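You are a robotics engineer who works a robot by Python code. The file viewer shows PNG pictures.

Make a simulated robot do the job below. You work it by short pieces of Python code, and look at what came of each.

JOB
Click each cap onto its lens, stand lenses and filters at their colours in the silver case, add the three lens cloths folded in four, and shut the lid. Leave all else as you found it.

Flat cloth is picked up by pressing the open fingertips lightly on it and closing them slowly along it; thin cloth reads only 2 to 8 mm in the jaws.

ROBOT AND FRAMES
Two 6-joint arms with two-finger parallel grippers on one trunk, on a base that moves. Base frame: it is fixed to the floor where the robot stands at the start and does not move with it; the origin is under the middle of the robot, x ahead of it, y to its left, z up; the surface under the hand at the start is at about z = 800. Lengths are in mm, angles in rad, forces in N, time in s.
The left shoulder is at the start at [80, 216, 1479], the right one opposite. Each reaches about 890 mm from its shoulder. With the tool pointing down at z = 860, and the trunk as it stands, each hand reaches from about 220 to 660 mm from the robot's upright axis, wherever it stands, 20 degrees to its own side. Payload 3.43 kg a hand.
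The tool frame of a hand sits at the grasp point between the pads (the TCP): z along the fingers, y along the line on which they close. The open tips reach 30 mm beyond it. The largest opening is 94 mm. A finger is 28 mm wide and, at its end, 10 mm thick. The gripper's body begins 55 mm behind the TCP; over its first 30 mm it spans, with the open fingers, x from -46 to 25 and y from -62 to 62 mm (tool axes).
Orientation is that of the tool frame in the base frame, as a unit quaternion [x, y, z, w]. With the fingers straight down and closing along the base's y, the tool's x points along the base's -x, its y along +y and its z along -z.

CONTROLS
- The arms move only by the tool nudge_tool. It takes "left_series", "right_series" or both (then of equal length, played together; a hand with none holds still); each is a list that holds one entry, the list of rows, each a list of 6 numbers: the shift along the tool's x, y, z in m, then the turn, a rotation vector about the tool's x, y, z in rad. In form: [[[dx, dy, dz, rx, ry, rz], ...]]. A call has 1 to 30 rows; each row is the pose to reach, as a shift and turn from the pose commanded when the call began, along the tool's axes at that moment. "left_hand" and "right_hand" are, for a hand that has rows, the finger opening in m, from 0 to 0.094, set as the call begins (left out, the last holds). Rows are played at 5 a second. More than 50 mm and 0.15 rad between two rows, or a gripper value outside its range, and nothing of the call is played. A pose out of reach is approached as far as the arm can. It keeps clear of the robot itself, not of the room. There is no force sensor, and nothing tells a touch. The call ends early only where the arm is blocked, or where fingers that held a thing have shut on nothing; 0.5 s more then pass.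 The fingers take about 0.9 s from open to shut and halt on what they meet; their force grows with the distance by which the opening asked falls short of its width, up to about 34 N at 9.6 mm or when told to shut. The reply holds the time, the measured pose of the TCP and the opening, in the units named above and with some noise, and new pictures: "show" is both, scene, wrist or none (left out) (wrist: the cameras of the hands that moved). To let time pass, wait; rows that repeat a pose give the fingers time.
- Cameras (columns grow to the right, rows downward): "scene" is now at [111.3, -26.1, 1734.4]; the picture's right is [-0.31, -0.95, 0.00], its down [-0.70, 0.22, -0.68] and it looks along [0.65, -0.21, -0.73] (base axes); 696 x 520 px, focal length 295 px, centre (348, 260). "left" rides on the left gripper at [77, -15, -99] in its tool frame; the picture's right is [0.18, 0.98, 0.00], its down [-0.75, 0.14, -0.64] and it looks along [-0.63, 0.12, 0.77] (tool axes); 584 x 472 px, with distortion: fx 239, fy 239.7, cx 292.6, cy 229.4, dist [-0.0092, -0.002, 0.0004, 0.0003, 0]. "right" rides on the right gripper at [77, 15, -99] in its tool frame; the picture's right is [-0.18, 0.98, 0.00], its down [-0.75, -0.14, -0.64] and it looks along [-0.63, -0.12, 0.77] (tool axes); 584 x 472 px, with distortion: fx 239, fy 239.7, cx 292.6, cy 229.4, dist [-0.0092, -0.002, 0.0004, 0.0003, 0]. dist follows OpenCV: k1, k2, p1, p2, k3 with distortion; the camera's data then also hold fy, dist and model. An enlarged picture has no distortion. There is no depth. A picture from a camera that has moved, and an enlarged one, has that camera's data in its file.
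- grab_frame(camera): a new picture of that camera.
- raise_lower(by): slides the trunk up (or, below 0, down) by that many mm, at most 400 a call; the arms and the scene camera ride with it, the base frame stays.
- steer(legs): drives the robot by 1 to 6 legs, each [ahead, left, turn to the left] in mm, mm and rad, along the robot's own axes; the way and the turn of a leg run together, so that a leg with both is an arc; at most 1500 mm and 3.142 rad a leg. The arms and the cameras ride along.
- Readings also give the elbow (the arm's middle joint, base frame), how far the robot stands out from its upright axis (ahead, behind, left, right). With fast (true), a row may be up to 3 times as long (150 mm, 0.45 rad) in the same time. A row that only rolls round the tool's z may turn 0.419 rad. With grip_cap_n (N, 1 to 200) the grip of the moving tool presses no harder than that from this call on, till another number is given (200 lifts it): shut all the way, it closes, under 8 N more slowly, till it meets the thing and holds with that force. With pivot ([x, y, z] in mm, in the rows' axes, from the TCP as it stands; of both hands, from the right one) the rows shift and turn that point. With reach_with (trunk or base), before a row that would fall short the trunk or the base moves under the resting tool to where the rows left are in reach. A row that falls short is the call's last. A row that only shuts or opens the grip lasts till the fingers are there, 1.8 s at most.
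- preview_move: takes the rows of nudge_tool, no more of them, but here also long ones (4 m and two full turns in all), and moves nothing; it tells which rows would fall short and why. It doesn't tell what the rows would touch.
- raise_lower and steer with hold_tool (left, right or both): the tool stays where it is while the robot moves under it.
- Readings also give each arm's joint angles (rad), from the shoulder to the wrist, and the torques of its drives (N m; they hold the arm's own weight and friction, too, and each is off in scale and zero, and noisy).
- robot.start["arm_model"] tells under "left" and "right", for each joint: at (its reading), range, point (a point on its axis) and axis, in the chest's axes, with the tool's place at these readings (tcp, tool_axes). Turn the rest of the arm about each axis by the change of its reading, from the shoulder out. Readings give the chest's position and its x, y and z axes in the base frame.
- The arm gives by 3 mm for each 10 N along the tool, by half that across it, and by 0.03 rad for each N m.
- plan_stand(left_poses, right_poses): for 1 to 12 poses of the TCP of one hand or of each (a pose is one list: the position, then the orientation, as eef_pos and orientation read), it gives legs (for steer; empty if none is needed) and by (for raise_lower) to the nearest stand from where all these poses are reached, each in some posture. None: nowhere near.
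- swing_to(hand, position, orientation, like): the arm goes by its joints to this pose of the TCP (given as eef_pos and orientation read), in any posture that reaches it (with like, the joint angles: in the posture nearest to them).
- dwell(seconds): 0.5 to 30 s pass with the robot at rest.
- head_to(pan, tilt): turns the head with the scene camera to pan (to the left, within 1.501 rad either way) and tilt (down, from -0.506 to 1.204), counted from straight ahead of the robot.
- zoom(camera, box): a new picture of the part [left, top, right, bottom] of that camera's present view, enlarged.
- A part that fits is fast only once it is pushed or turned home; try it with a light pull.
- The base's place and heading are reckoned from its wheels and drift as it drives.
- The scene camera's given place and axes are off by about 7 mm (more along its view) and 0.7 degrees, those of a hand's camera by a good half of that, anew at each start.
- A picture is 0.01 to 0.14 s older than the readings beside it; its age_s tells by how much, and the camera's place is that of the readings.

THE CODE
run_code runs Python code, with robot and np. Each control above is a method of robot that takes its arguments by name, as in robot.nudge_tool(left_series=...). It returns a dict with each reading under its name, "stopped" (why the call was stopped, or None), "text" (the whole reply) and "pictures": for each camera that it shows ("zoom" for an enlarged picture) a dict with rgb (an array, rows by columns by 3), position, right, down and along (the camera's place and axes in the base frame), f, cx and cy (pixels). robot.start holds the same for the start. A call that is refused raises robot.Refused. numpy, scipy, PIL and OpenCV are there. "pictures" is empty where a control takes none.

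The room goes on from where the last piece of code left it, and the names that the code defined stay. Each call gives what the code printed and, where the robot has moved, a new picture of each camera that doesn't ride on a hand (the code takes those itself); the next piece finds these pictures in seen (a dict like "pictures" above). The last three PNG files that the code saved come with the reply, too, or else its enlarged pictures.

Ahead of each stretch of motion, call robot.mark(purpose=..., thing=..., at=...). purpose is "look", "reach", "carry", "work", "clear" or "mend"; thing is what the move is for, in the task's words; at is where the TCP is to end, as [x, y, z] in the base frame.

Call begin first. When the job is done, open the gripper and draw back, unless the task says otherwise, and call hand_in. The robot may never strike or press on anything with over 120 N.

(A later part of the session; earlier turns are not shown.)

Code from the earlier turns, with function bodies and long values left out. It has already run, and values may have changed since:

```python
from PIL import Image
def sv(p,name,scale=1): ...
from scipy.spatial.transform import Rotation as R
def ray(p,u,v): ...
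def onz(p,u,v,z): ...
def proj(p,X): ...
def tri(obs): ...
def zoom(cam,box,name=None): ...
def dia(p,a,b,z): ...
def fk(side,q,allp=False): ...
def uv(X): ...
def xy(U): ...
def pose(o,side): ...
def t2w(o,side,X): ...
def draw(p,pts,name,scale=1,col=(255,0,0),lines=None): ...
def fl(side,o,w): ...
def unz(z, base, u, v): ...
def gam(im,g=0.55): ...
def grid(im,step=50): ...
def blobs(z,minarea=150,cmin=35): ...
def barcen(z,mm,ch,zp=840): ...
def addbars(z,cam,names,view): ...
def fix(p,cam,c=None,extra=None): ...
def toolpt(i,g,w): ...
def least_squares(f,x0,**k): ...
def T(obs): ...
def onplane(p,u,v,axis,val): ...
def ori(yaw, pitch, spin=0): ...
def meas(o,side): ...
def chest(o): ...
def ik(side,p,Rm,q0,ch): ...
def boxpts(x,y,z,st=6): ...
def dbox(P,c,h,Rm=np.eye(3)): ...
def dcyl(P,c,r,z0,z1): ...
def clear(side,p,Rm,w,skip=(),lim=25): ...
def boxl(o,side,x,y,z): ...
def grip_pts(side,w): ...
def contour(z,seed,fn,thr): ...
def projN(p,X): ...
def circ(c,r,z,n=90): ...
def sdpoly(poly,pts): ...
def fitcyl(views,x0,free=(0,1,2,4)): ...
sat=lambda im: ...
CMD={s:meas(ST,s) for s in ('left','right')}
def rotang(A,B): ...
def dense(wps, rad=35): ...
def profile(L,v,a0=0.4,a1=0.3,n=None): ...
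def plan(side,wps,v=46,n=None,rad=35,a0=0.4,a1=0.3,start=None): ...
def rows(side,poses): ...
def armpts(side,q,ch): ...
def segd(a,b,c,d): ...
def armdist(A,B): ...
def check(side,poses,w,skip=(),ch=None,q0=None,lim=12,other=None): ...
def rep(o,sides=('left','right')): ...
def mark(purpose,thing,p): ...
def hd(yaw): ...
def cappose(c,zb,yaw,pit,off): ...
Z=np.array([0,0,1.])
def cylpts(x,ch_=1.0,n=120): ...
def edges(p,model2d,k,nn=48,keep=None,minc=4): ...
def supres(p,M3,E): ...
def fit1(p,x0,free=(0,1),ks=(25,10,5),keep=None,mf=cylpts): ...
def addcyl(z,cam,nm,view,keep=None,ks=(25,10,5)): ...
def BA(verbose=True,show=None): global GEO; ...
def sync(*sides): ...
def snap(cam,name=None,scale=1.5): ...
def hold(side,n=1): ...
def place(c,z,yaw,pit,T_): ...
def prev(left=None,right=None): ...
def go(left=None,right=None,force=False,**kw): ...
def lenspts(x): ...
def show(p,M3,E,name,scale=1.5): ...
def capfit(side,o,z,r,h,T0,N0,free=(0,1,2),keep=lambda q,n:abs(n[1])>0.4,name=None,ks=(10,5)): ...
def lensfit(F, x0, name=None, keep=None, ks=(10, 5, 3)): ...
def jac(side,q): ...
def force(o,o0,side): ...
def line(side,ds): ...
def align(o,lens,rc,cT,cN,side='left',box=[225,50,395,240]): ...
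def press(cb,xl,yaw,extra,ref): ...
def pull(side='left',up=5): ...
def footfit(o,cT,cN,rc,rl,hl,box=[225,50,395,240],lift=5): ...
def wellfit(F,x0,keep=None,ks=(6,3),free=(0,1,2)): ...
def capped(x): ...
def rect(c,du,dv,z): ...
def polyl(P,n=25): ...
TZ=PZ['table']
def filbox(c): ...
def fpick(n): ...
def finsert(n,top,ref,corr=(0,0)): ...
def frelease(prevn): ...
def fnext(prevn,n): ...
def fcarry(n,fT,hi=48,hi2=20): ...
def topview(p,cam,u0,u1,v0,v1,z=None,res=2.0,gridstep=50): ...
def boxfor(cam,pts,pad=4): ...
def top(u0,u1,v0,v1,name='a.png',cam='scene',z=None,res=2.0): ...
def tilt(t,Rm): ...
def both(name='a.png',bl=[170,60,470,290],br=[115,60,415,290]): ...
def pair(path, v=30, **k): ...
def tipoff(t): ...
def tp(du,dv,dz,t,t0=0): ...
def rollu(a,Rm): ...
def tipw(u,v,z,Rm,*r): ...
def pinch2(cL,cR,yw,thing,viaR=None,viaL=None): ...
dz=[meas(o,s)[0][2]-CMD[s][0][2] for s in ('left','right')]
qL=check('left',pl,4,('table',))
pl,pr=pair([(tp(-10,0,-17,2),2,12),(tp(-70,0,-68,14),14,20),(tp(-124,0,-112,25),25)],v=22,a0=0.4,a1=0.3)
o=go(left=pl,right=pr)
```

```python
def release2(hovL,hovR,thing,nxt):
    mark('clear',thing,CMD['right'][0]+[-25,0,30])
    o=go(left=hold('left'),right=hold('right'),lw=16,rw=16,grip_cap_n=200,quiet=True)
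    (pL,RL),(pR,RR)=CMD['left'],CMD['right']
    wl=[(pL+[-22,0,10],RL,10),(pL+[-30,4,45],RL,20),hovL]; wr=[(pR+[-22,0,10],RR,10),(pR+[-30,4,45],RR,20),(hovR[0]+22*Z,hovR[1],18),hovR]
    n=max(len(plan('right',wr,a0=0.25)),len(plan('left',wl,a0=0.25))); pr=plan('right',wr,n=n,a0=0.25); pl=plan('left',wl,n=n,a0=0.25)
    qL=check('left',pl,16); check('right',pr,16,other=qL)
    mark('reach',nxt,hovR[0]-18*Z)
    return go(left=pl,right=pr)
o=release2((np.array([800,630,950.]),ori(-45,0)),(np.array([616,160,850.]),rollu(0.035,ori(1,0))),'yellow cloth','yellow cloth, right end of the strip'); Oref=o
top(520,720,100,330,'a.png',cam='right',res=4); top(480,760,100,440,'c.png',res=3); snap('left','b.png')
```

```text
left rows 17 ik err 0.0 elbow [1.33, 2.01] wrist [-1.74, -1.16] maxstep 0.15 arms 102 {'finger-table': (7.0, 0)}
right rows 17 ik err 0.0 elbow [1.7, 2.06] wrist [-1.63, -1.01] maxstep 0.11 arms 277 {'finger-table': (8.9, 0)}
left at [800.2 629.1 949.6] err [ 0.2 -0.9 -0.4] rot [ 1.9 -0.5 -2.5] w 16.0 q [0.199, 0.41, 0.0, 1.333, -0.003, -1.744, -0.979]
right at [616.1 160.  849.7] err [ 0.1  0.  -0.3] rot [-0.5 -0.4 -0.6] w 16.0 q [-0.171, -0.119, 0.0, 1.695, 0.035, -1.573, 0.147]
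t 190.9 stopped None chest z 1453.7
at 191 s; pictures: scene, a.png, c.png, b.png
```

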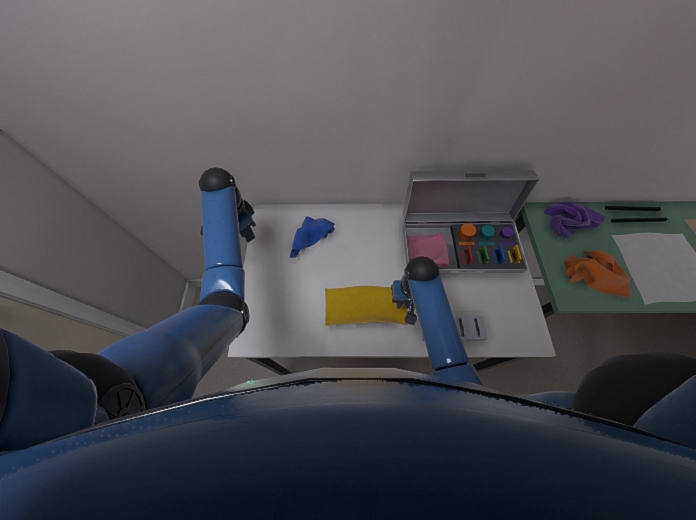

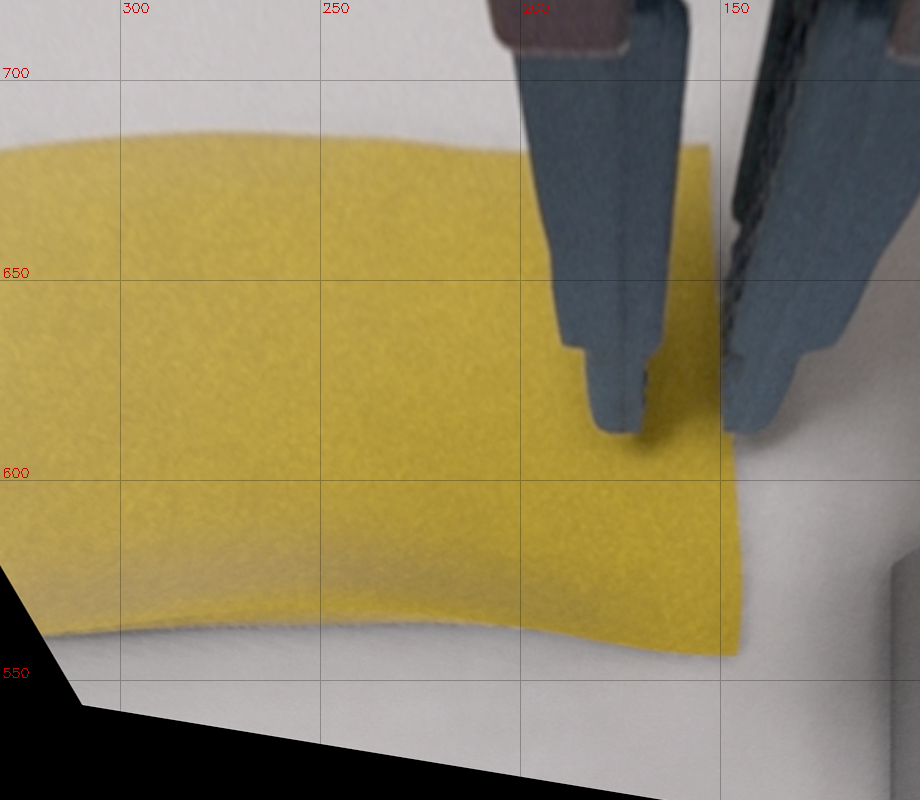

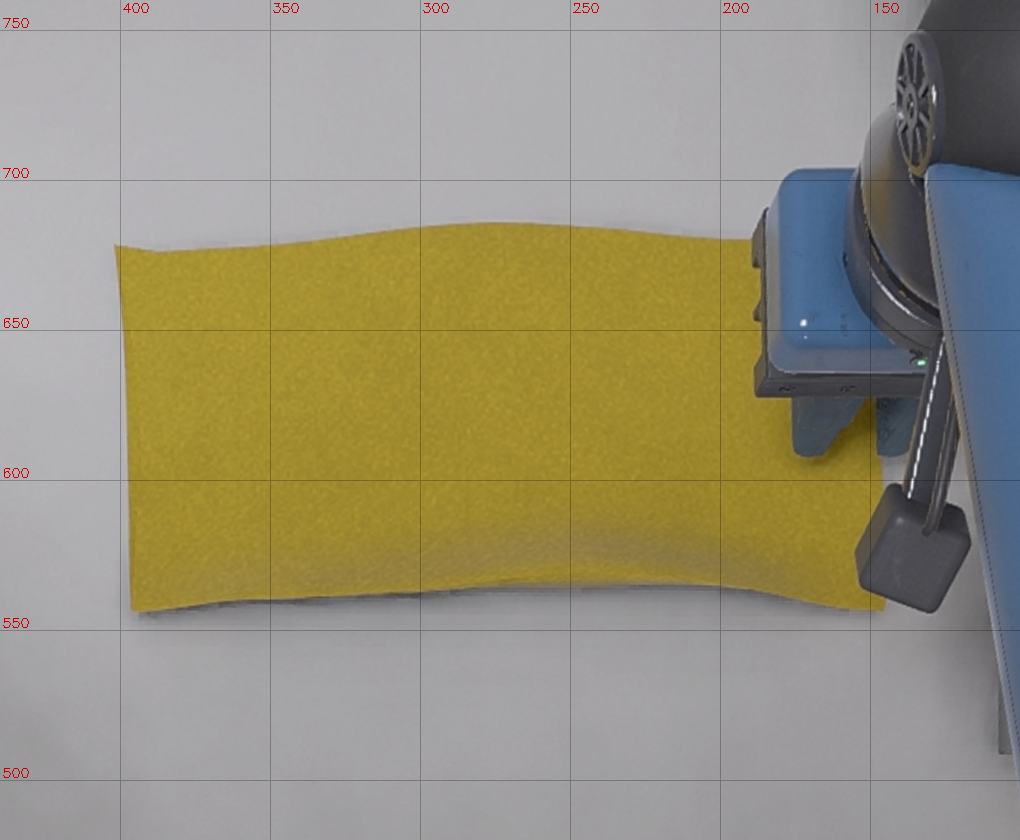

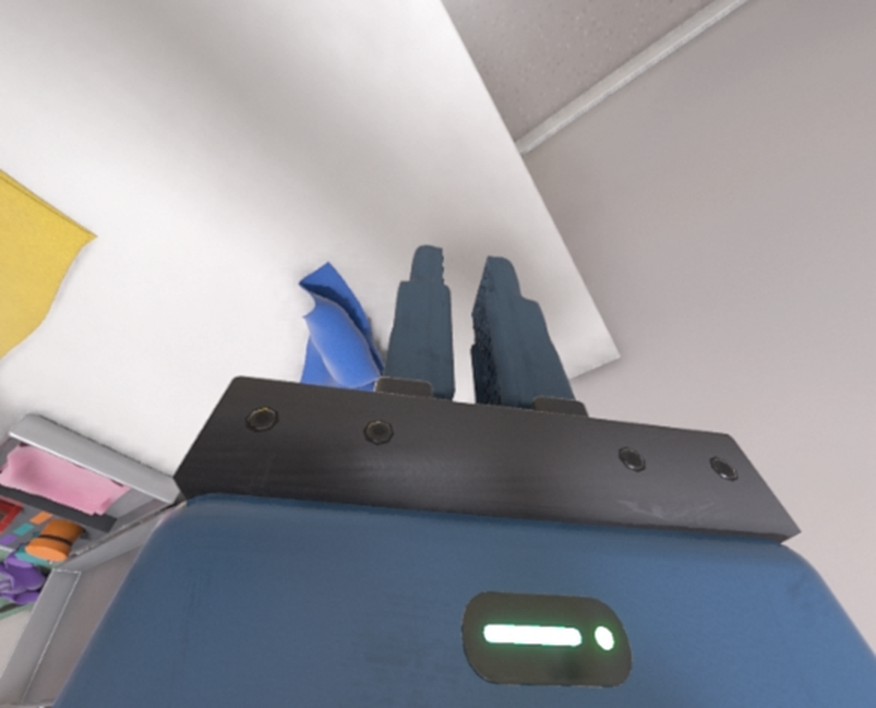

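```python
def scoop(u,vo,w,yaw,roll,zc,shift,ref,n=11):
    sync('right'); Rg=rollu(roll,ori(yaw,0)); g=tipw(u,vo+w/2,zc,Rg)
    o=go(right=plan('right',[g],v=11,a1=0.22),rw=w,grip_cap_n=200); print(force(o,ref,'right')[0],o['right_gripper_width']); zoom('right',[140,30,480,290],'a.png')
    dv=R.from_euler('z',yaw,degrees=True).apply([0,1,0])
    o=go(right=line('right',[dv*k for k in np.linspace(0,shift,n+1)[1:]]),rw=0,grip_cap_n=7); print(force(o,ref,'right')[0])
    o=go(right=hold('right'),rw=0,grip_cap_n=20,quiet=True); print(o['right_gripper_width'])
    zoom('right',[140,30,480,290],'b.png'); return o
o=scoop(620,144.2,30,3,0.035,TZ+1.8-2.0,13,Oref,n=10)
top(480,760,100,440,'c.png',res=3)
```

```text
right at [620.5 158.4 831.3] err [0.5 0.2 2.5] rot [1.1 2.5 1. ] w 30.0 q [-0.161, -0.098, 0.0, 1.616, 0.038, -1.515, 0.099]
t 192.1 stopped None chest z 1453.9
[ 1.4  0.  -7.6] 30.0
right at [620.3 170.6 831.7] err [ 1.  -0.5  2.9] rot [ 2.2 -3.4 -3.1] w 12.8 q [-0.201, -0.096, 0.0, 1.616, 0.037, -1.51, 0.141]
t 194.5 stopped None chest z 1453.7
[-0.   2.2 -7.1]
2.0
at 196 s; pictures: scene, a.png, b.png, c.png
```

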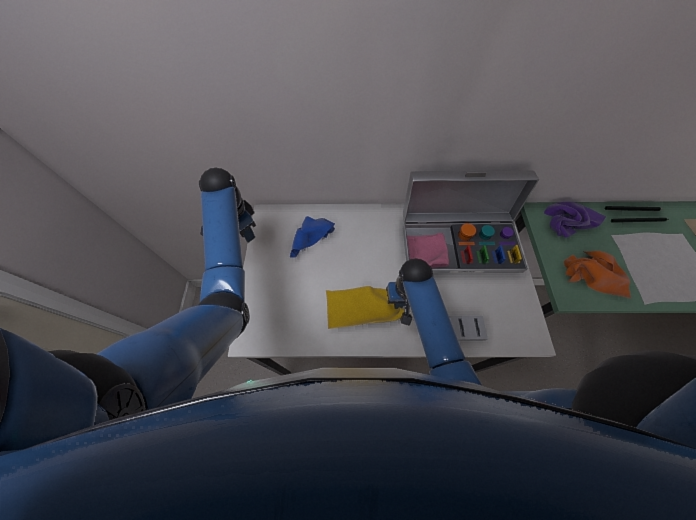

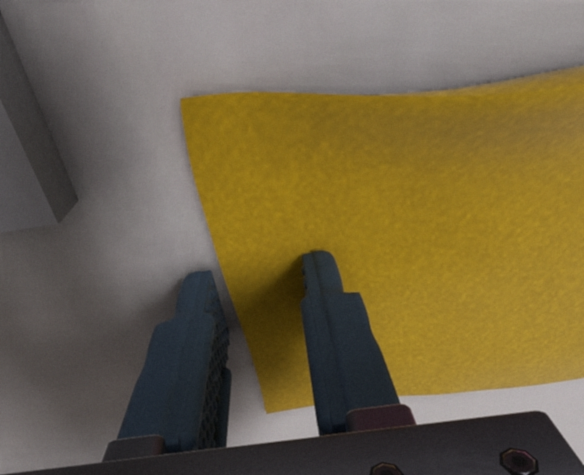

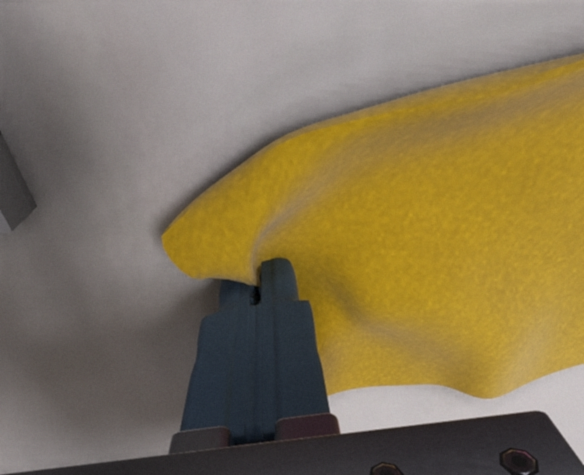

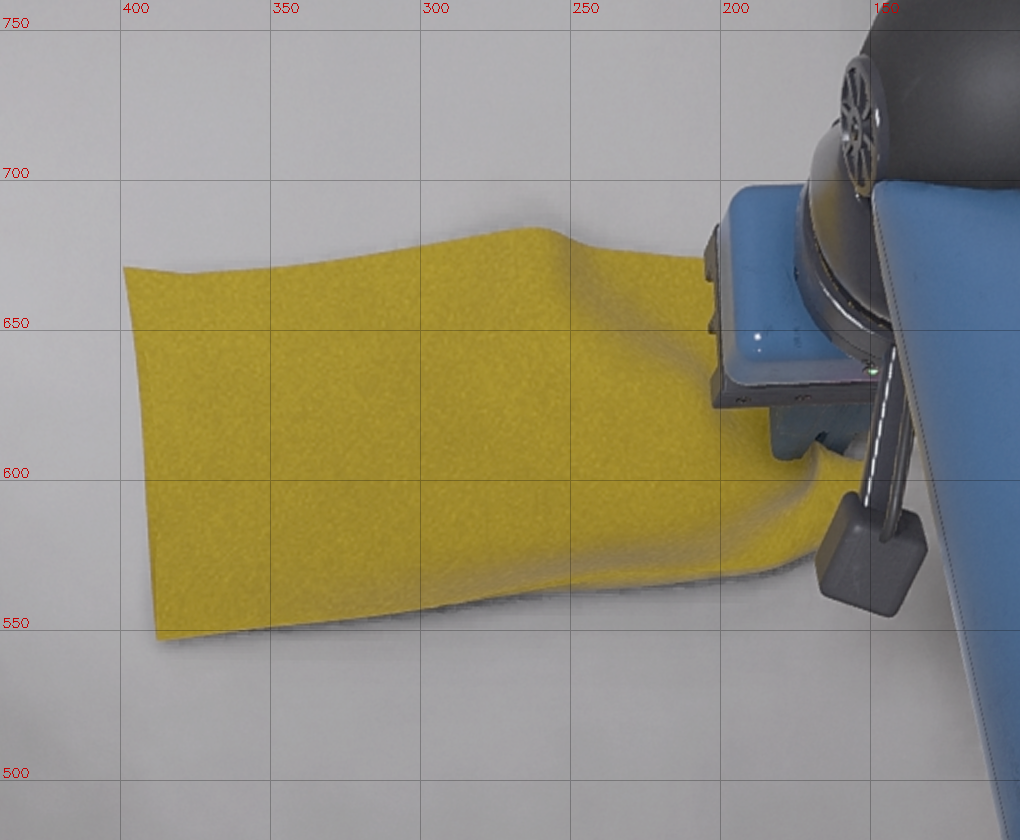

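```python
mark('work','fold yellow cloth in four',[610,365,842])
Y=ori(4,0)
o=go(right=plan('right',[tipw(620,180,826,Y,12),tipw(618,215,862,Y)],v=20))
snap('right','a.png'); zoom('scene',[320,265,440,345],'b.png')
```

```text
right at [618.5 215.1 892.6] err [0.5 0.1 0.6] rot [ 7.9  1.5 -2.4] w 2.0 q [-0.353, -0.073, 0.0, 1.785, 0.007, -1.712, 0.279]
t 197.4 stopped None chest z 1453.7
at 198 s; pictures: scene, a.png, b.png
```

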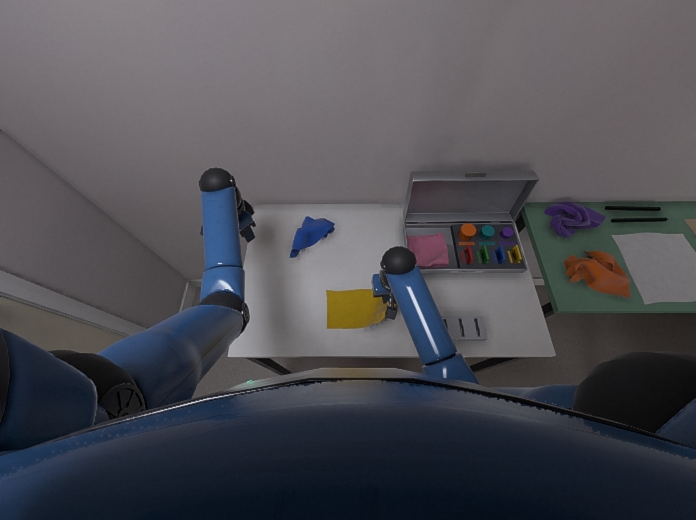

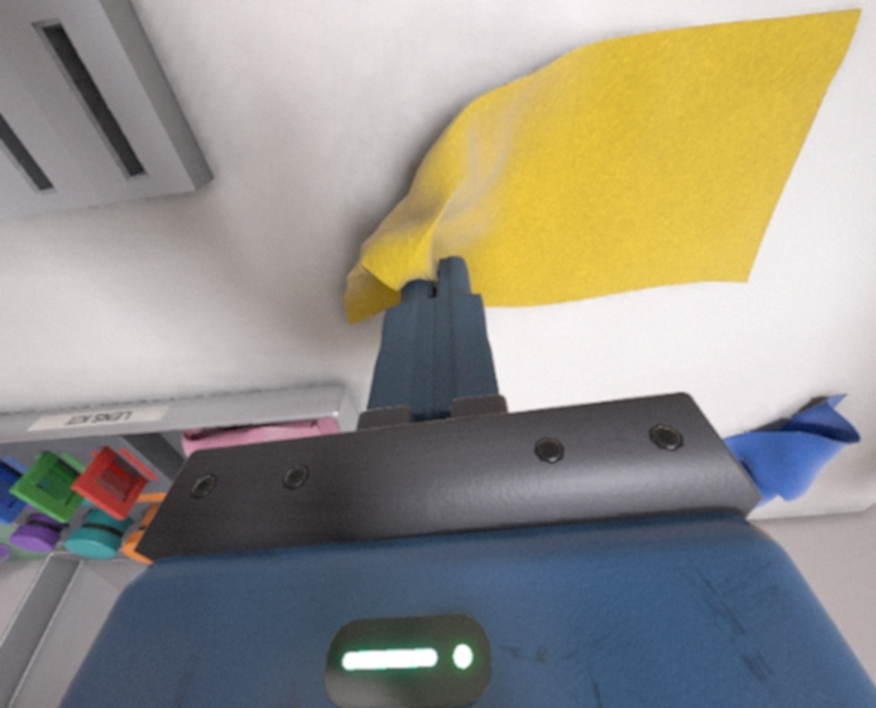

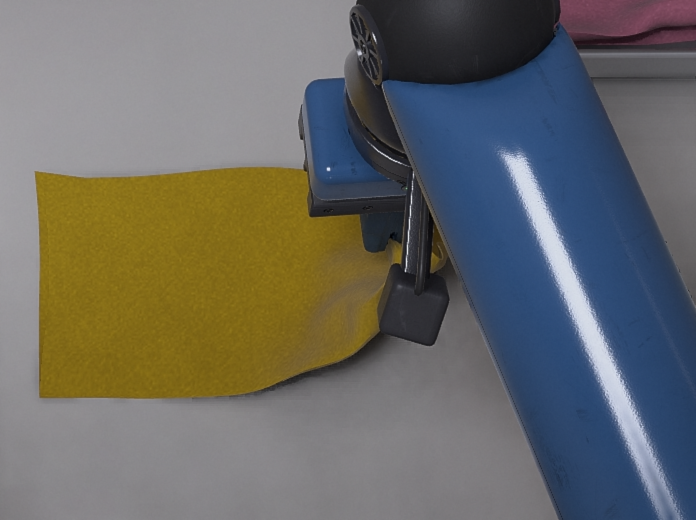

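```python
za_=zoom('right',[200,80,360,240]); Image.fromarray(gam(za_['rgb'],.9)).resize((1168,950),Image.LANCZOS).save('a.png')
zb_=zoom('scene',[365,280,410,325]); Image.fromarray(gam(zb_['rgb'],.6)).resize((1044,780),Image.LANCZOS).save('b.png')
print(uv(onz(fix(robot.grab_frame(camera='right')['pictures']['right'],'right'),349/1.5,322/1.5,801)))
top(520,720,100,330,'c.png',cam='right',res=4)
```

```text
[672.1 150.  801. ]
at 198 s; pictures: a.png, b.png, c.png
```

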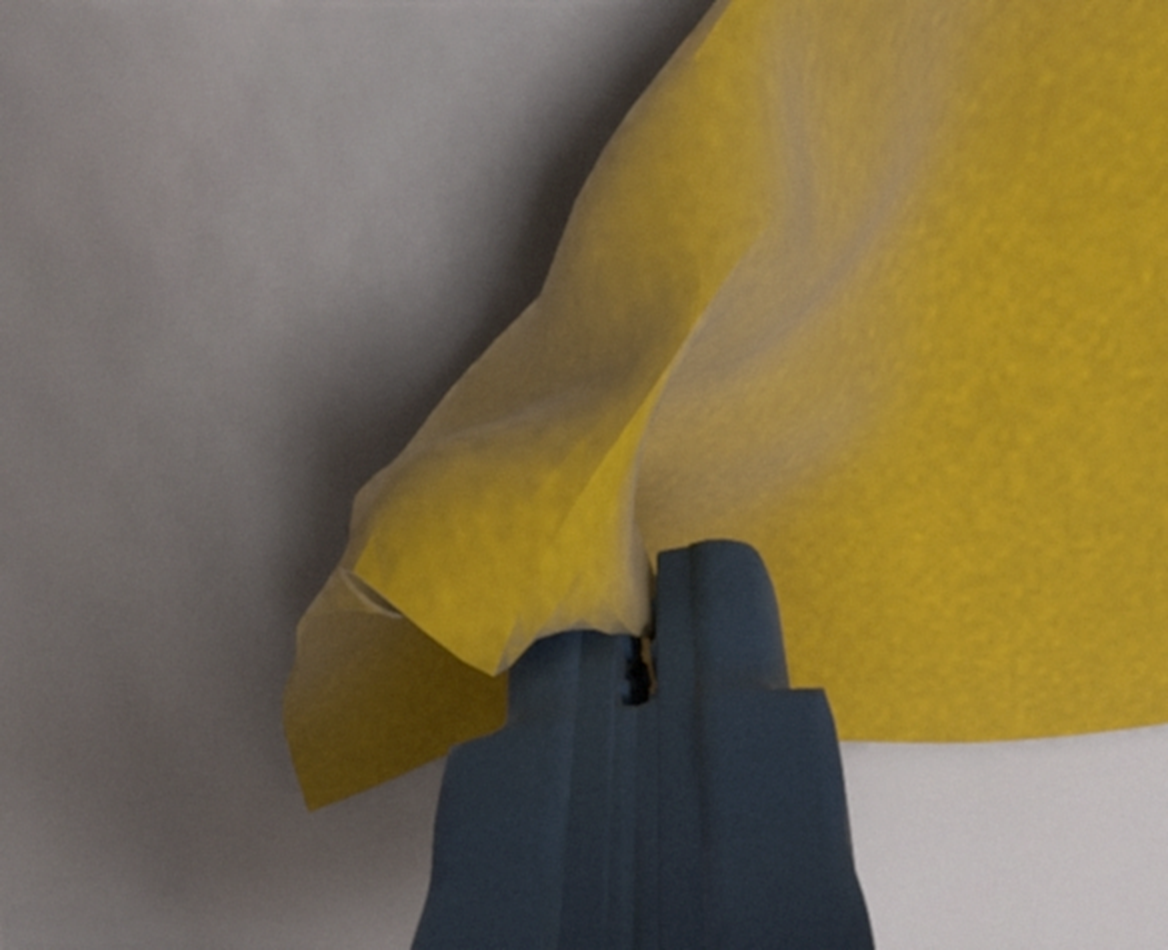

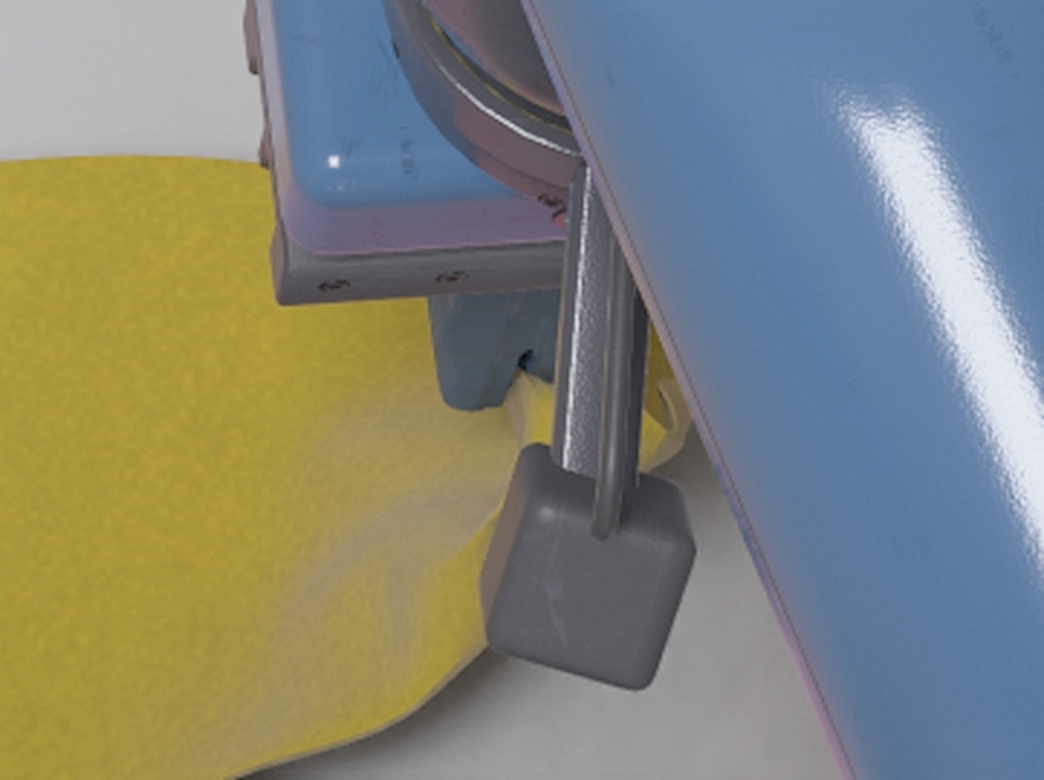

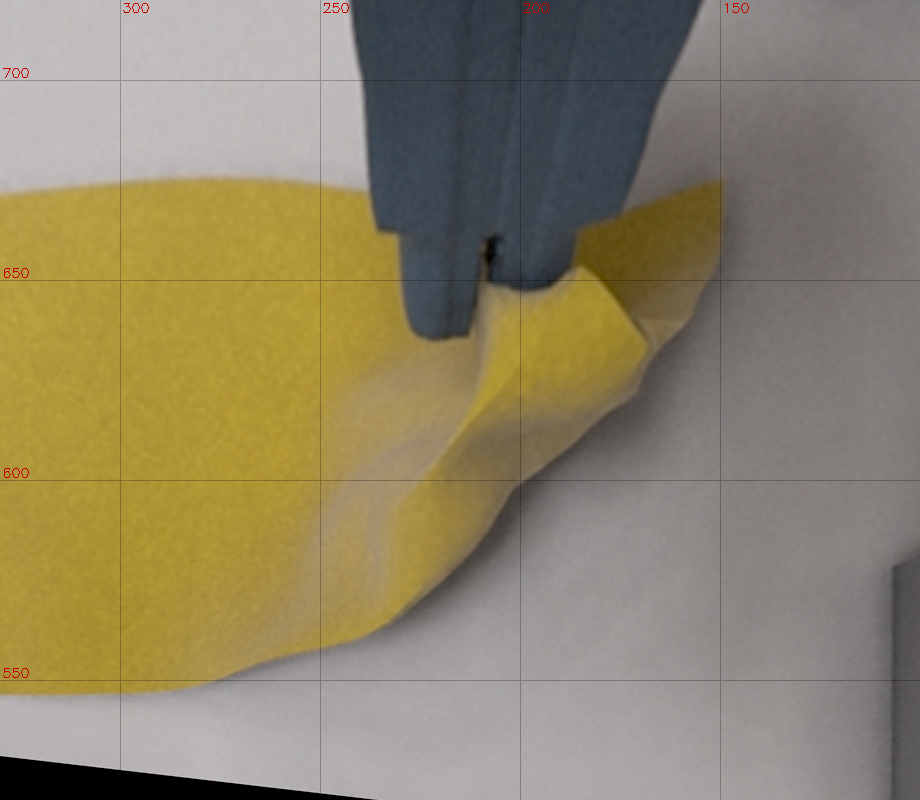

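```python
mark('mend','lay the yellow cloth end back',[610,165,835])
o=go(right=plan('right',[tipw(613,180,826,rollu(0.1,Y),12),tipw(610,165,808,rollu(0.15,Y))],v=20),quiet=True)
o=go(right=hold('right'),rw=14,grip_cap_n=200,quiet=True)
o=go(right=plan('right',[tipw(608,140,808,rollu(0.08,Y),6),tipw(610,140,830,rollu(0.035,Y),10),tipw(611,160,826,rollu(0.035,Y))],v=20)); Oref=o
top(520,720,100,330,'a.png',cam='right',res=4); top(480,760,100,440,'c.png',res=3); snap('right','b.png')
```

```text
right at [611.8 158.5 855.8] err [ 0.8 -0.5 -0.2] rot [3.5 1.2 1.6] w 14.0 q [-0.166, -0.133, 0.0, 1.73, 0.038, -1.592, 0.089]
t 201.7 stopped None chest z 1453.7
at 202 s; pictures: scene, a.png, c.png, b.png
```

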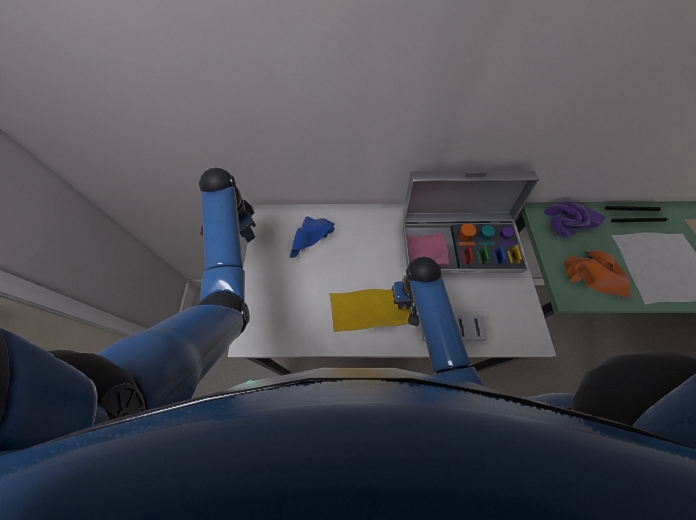

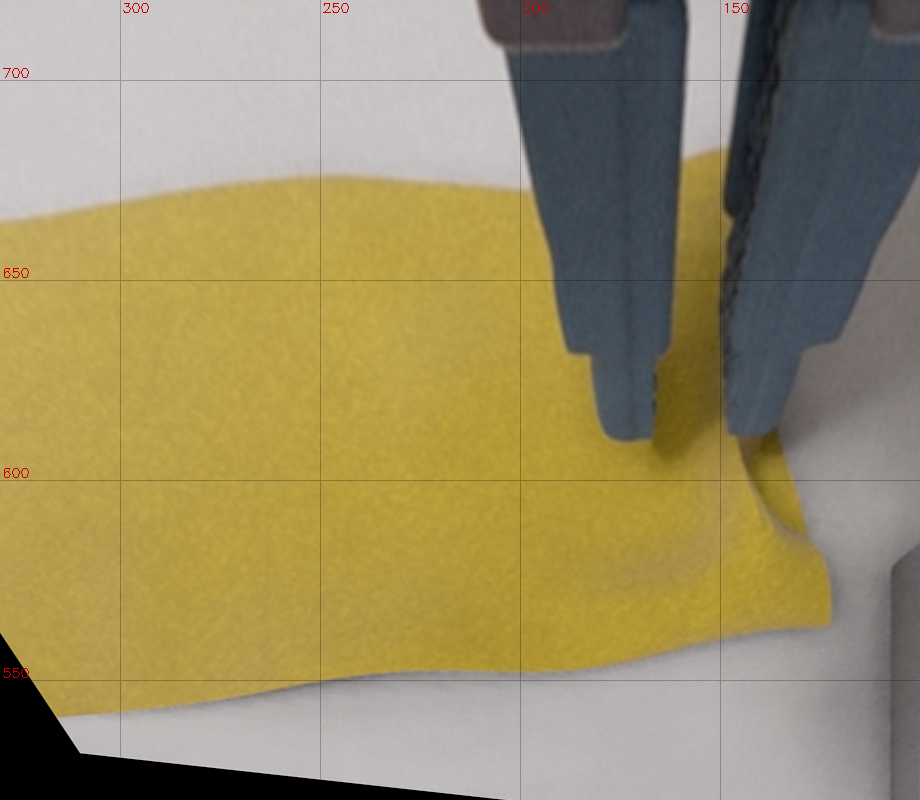

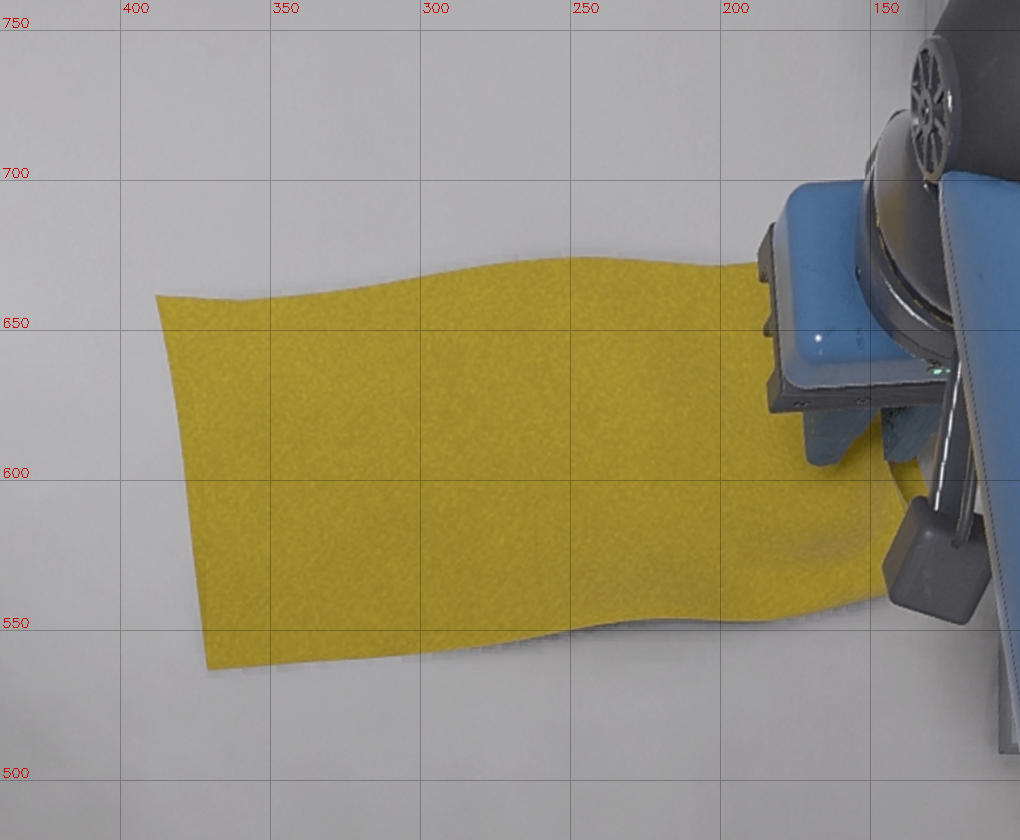

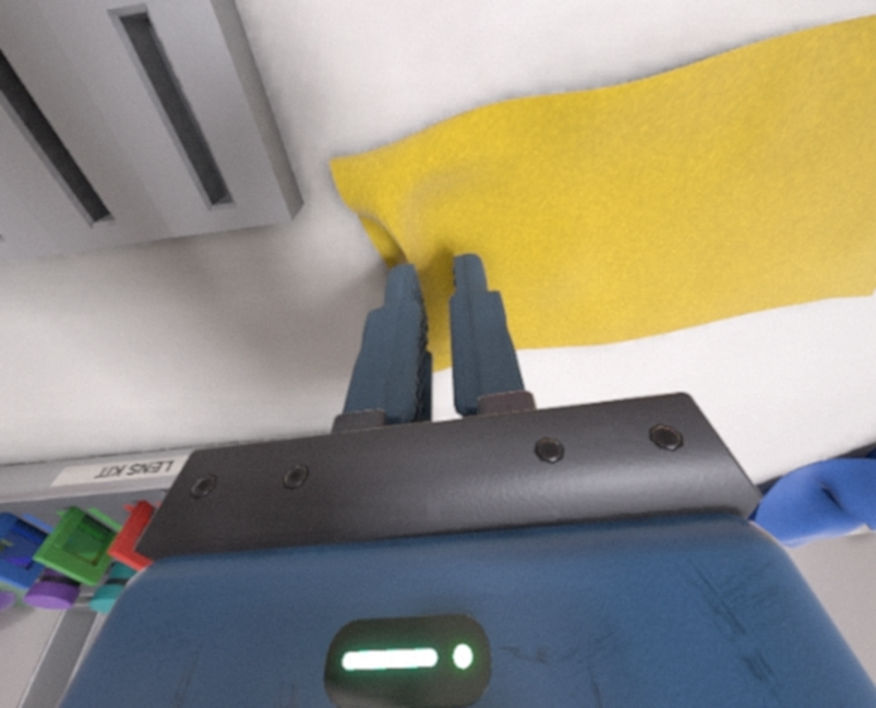

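```python
sync('right'); Rg=rollu(0.02,ori(8,0)); g=tipw(621,154,TZ+2.1-2.6,Rg)
mark('reach','yellow cloth, right end of the strip',g[0])
o=go(right=plan('right',[g],v=9,a1=0.25,a0=0.2),rw=44,grip_cap_n=200); print(force(o,Oref,'right')[0],o['right_gripper_width']); zoom('right',[140,30,480,290],'a.png')
top(540,700,100,240,'b.png',cam='right',res=5)
```

```text
right at [620.3 153.9 831.2] err [-0.7  0.5  2.7] rot [ 4.7 -0.5  0.1] w 44.0 q [-0.155, -0.099, 0.0, 1.618, 0.024, -1.515, 0.007]
t 203.3 stopped None chest z 1453.9
[ 2.2 -3.6 -3.4] 44.0
at 203 s; pictures: scene, a.png, b.png
```

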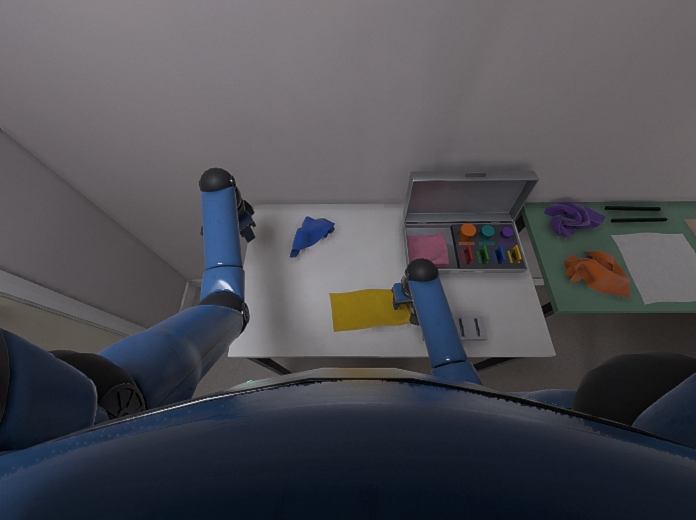

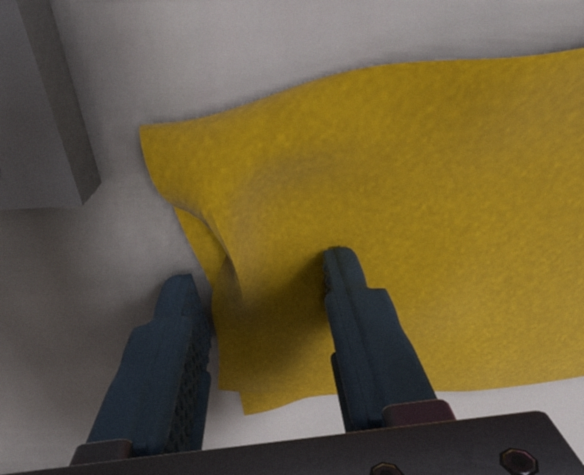

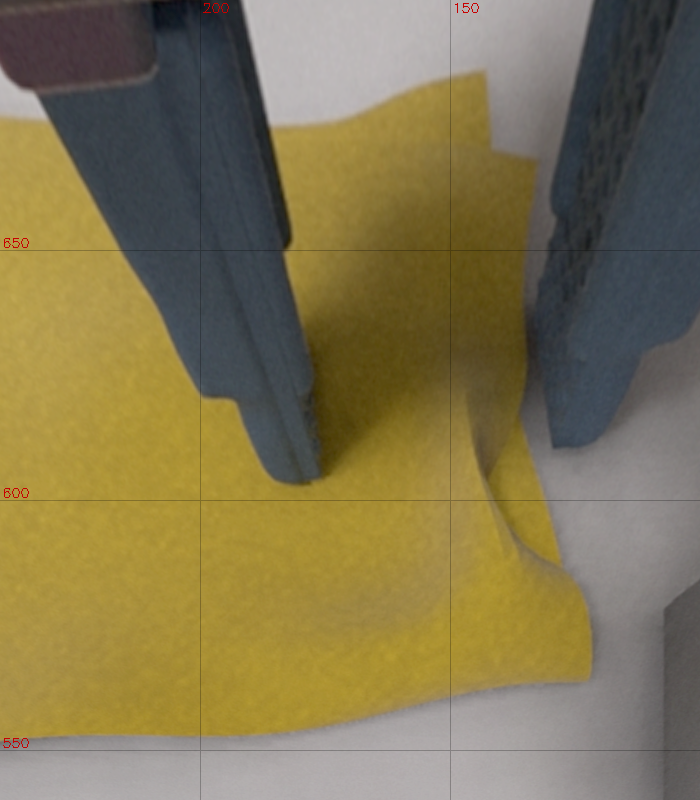

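```python
def slowclose(yaw,w0,r0,r1,side='right',wend=4,rate=9.0):
    p0,R0_=CMD[side]; tip0=p0+R0_@[0,0,30]; dv=R.from_euler('z',yaw,degrees=True).apply([0,1,0]); done=0.; w=w0
    for stage in range(3):
        rem=w-wend
        if rem<3: break
        n=int(np.clip(rem/rate*5,3,11)); tgt=min((w0-wend)/2,(w0-w)/2+rate*n/5/2+0.8)
        ps=[]
        for s in np.linspace(done,tgt,n+1)[1:]:
            Rm=rollu(r0+(r1-r0)*(s/((w0-wend)/2))**2,ori(yaw,0)); ps.append((tip0+dv*s-Rm@[0,0,30],Rm))
        o=go(right=ps,rw=0,grip_cap_n=7,quiet=True); done=tgt; t0=w; w=o['right_gripper_width']; print('shift',round(done,1),'w',w,'z',meas(o,side)[0][2].round(1),o['clock'])
        if stage==0: zoom('right',[140,30,480,290],'a.png')
    return o
o=slowclose(8,44,0.02,0.055)
zoom('right',[140,30,480,290],'b.png'); top(480,760,100,440,'c.png',res=3)
```

```text
shift 10.7 w 10.8 z 831.6 206.1
shift 20.0 w 6.8 z 831.5 207.3
at 207 s; pictures: scene, a.png, b.png, c.png
```

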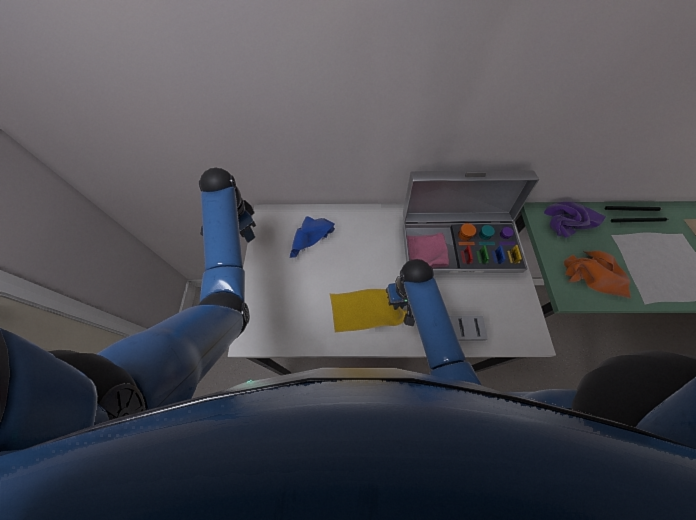

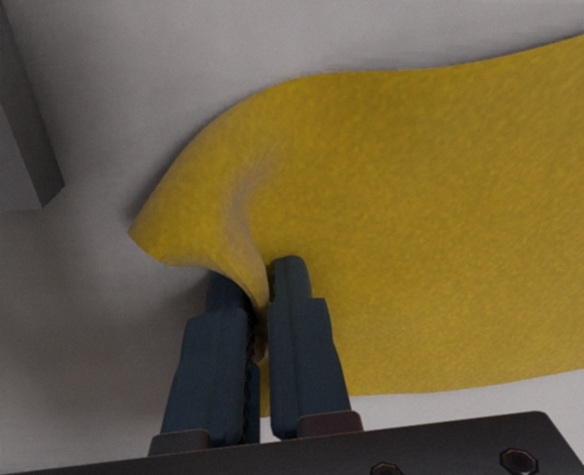

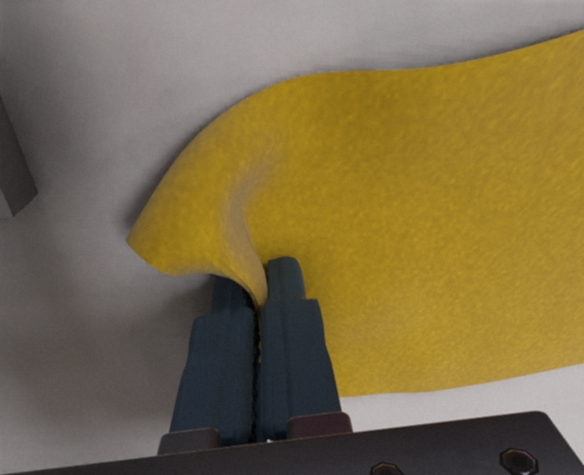

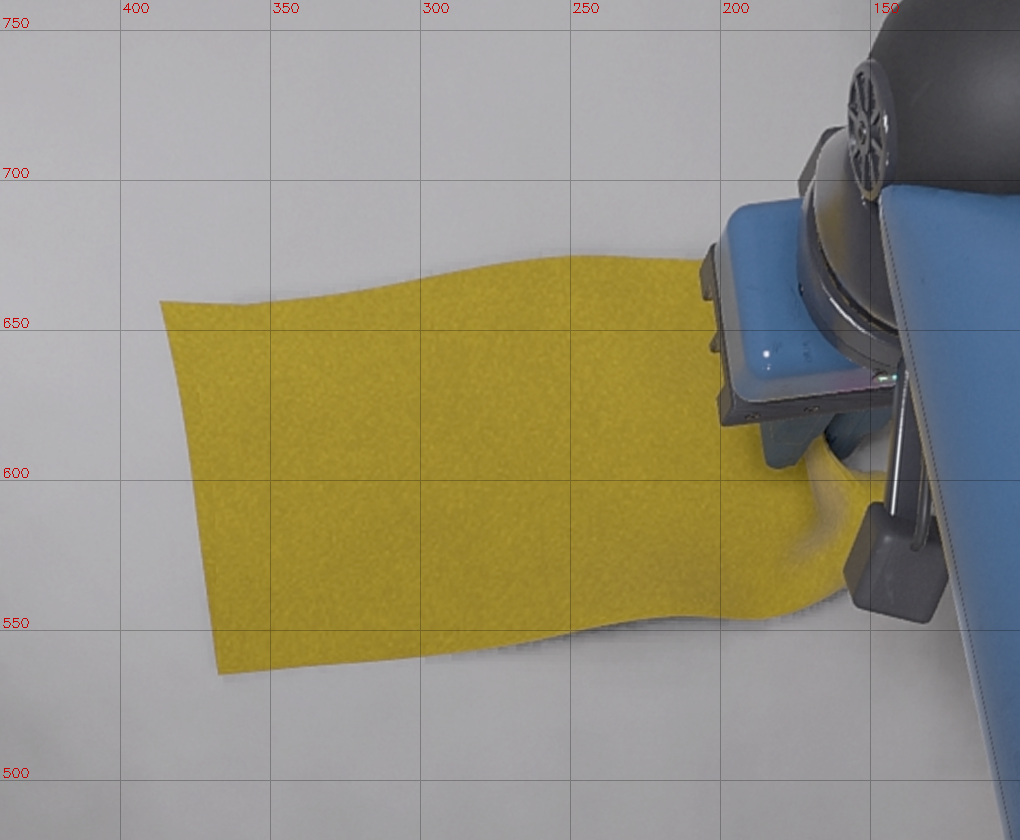

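```python
o=go(right=hold('right'),rw=0,grip_cap_n=20,quiet=True); print(o['right_gripper_width'])
mark('work','fold yellow cloth in four',[602,345,842])
Y=ori(7,0)
o=go(right=plan('right',[tipw(617,182,826,Y,12),tipw(614,212,860,Y)],v=20))
snap('right','a.png'); top(480,760,100,440,'c.png',res=3)
```

```text
2.8
right at [613.2 212.4 889.8] err [-0.8  0.4 -0.2] rot [-2.4  1.5 -0.4] w 2.8 q [-0.356, -0.089, 0.0, 1.794, -0.002, -1.705, 0.225]
t 209.5 stopped None chest z 1453.7
at 209 s; pictures: scene, a.png, c.png
```

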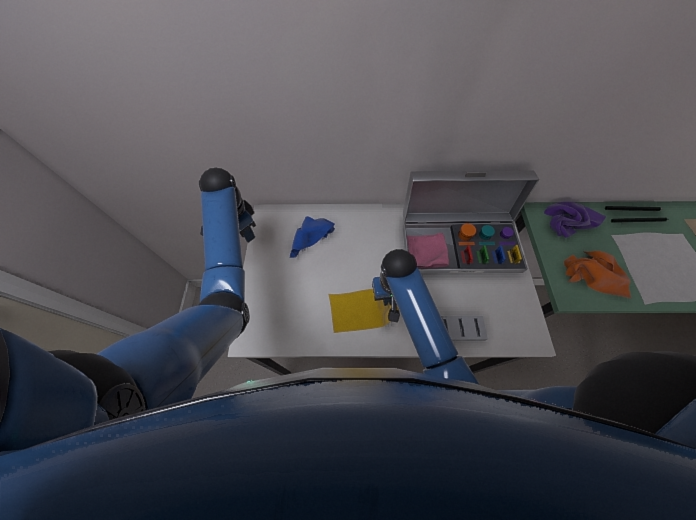

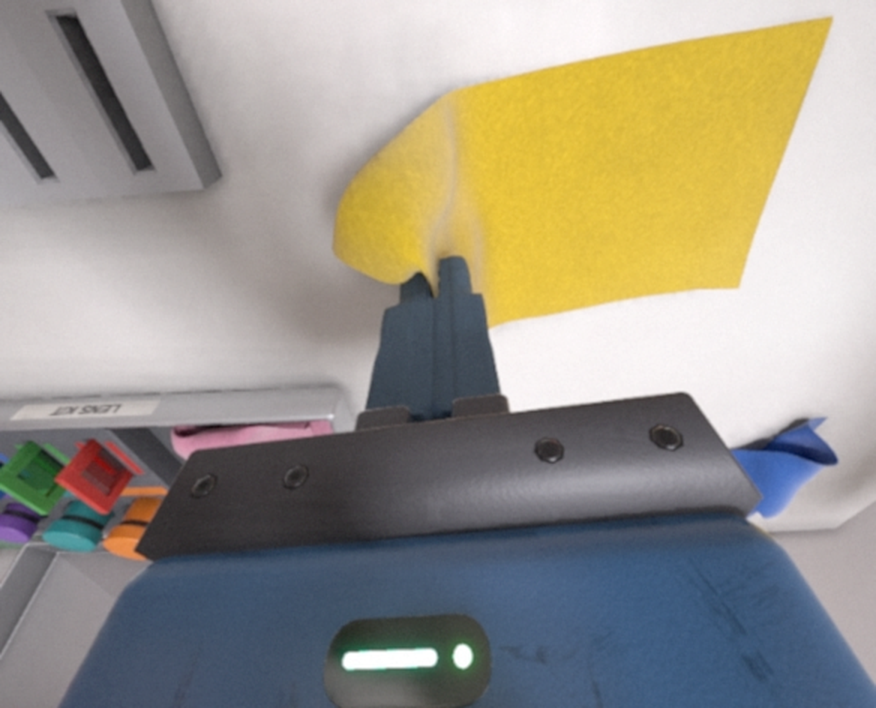

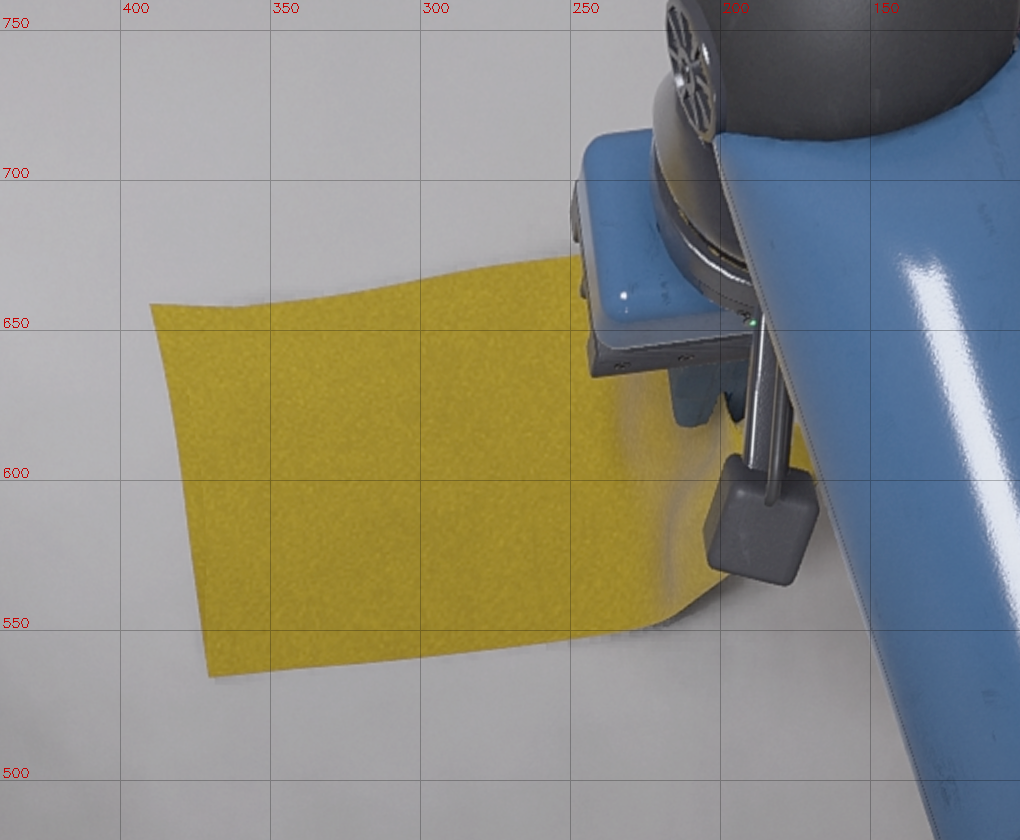

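```python
pr=plan('right',[tipw(611,257,883,rollu(-0.1,Y),25),tipw(606,312,860,rollu(-0.35,Y),25),tipw(602,351,816,rollu(-0.6,Y))],v=22)
check('right',pr,4); o=go(right=pr); snap('right','b.png')
mark('clear','yellow cloth',[598,400,870])
o=go(right=hold('right'),rw=16,grip_cap_n=200,quiet=True)
pr=plan('right',[tipw(600,372,812,rollu(-0.35,Y),10),tipw(597,398,812,rollu(-0.15,Y),8),tipw(598,396,852,Y)],v=22)
o=go(right=pr)
zoom('right',[60,30,360,290],'a.png'); top(500,700,220,420,'c.png',cam='right',res=4,z=806)
```

```text
right rows 12 ik err 0.0 elbow [0.81, 1.79] wrist [-1.85, -1.72] maxstep 0.16 arms 65 {'finger-table': (8.7, 11)}
right at [601.5 368.1 840.2] err [-0.5  0.1 -0.6] rot [-3.4  4.   0.1] w 2.8 q [-0.923, 0.454, 0.0, 0.796, -0.356, -1.742, 0.822]
t 212.3 stopped None chest z 1453.7
right at [597.1 396.4 881.6] err [-0.9  0.4 -0.4] rot [-5.9 -1.3  1.6] w 15.6 q [-0.805, 0.157, 0.0, 1.484, -0.003, -1.644, 0.672]
t 215.8 stopped None chest z 1453.7
at 216 s; pictures: scene, b.png, a.png, c.png
```

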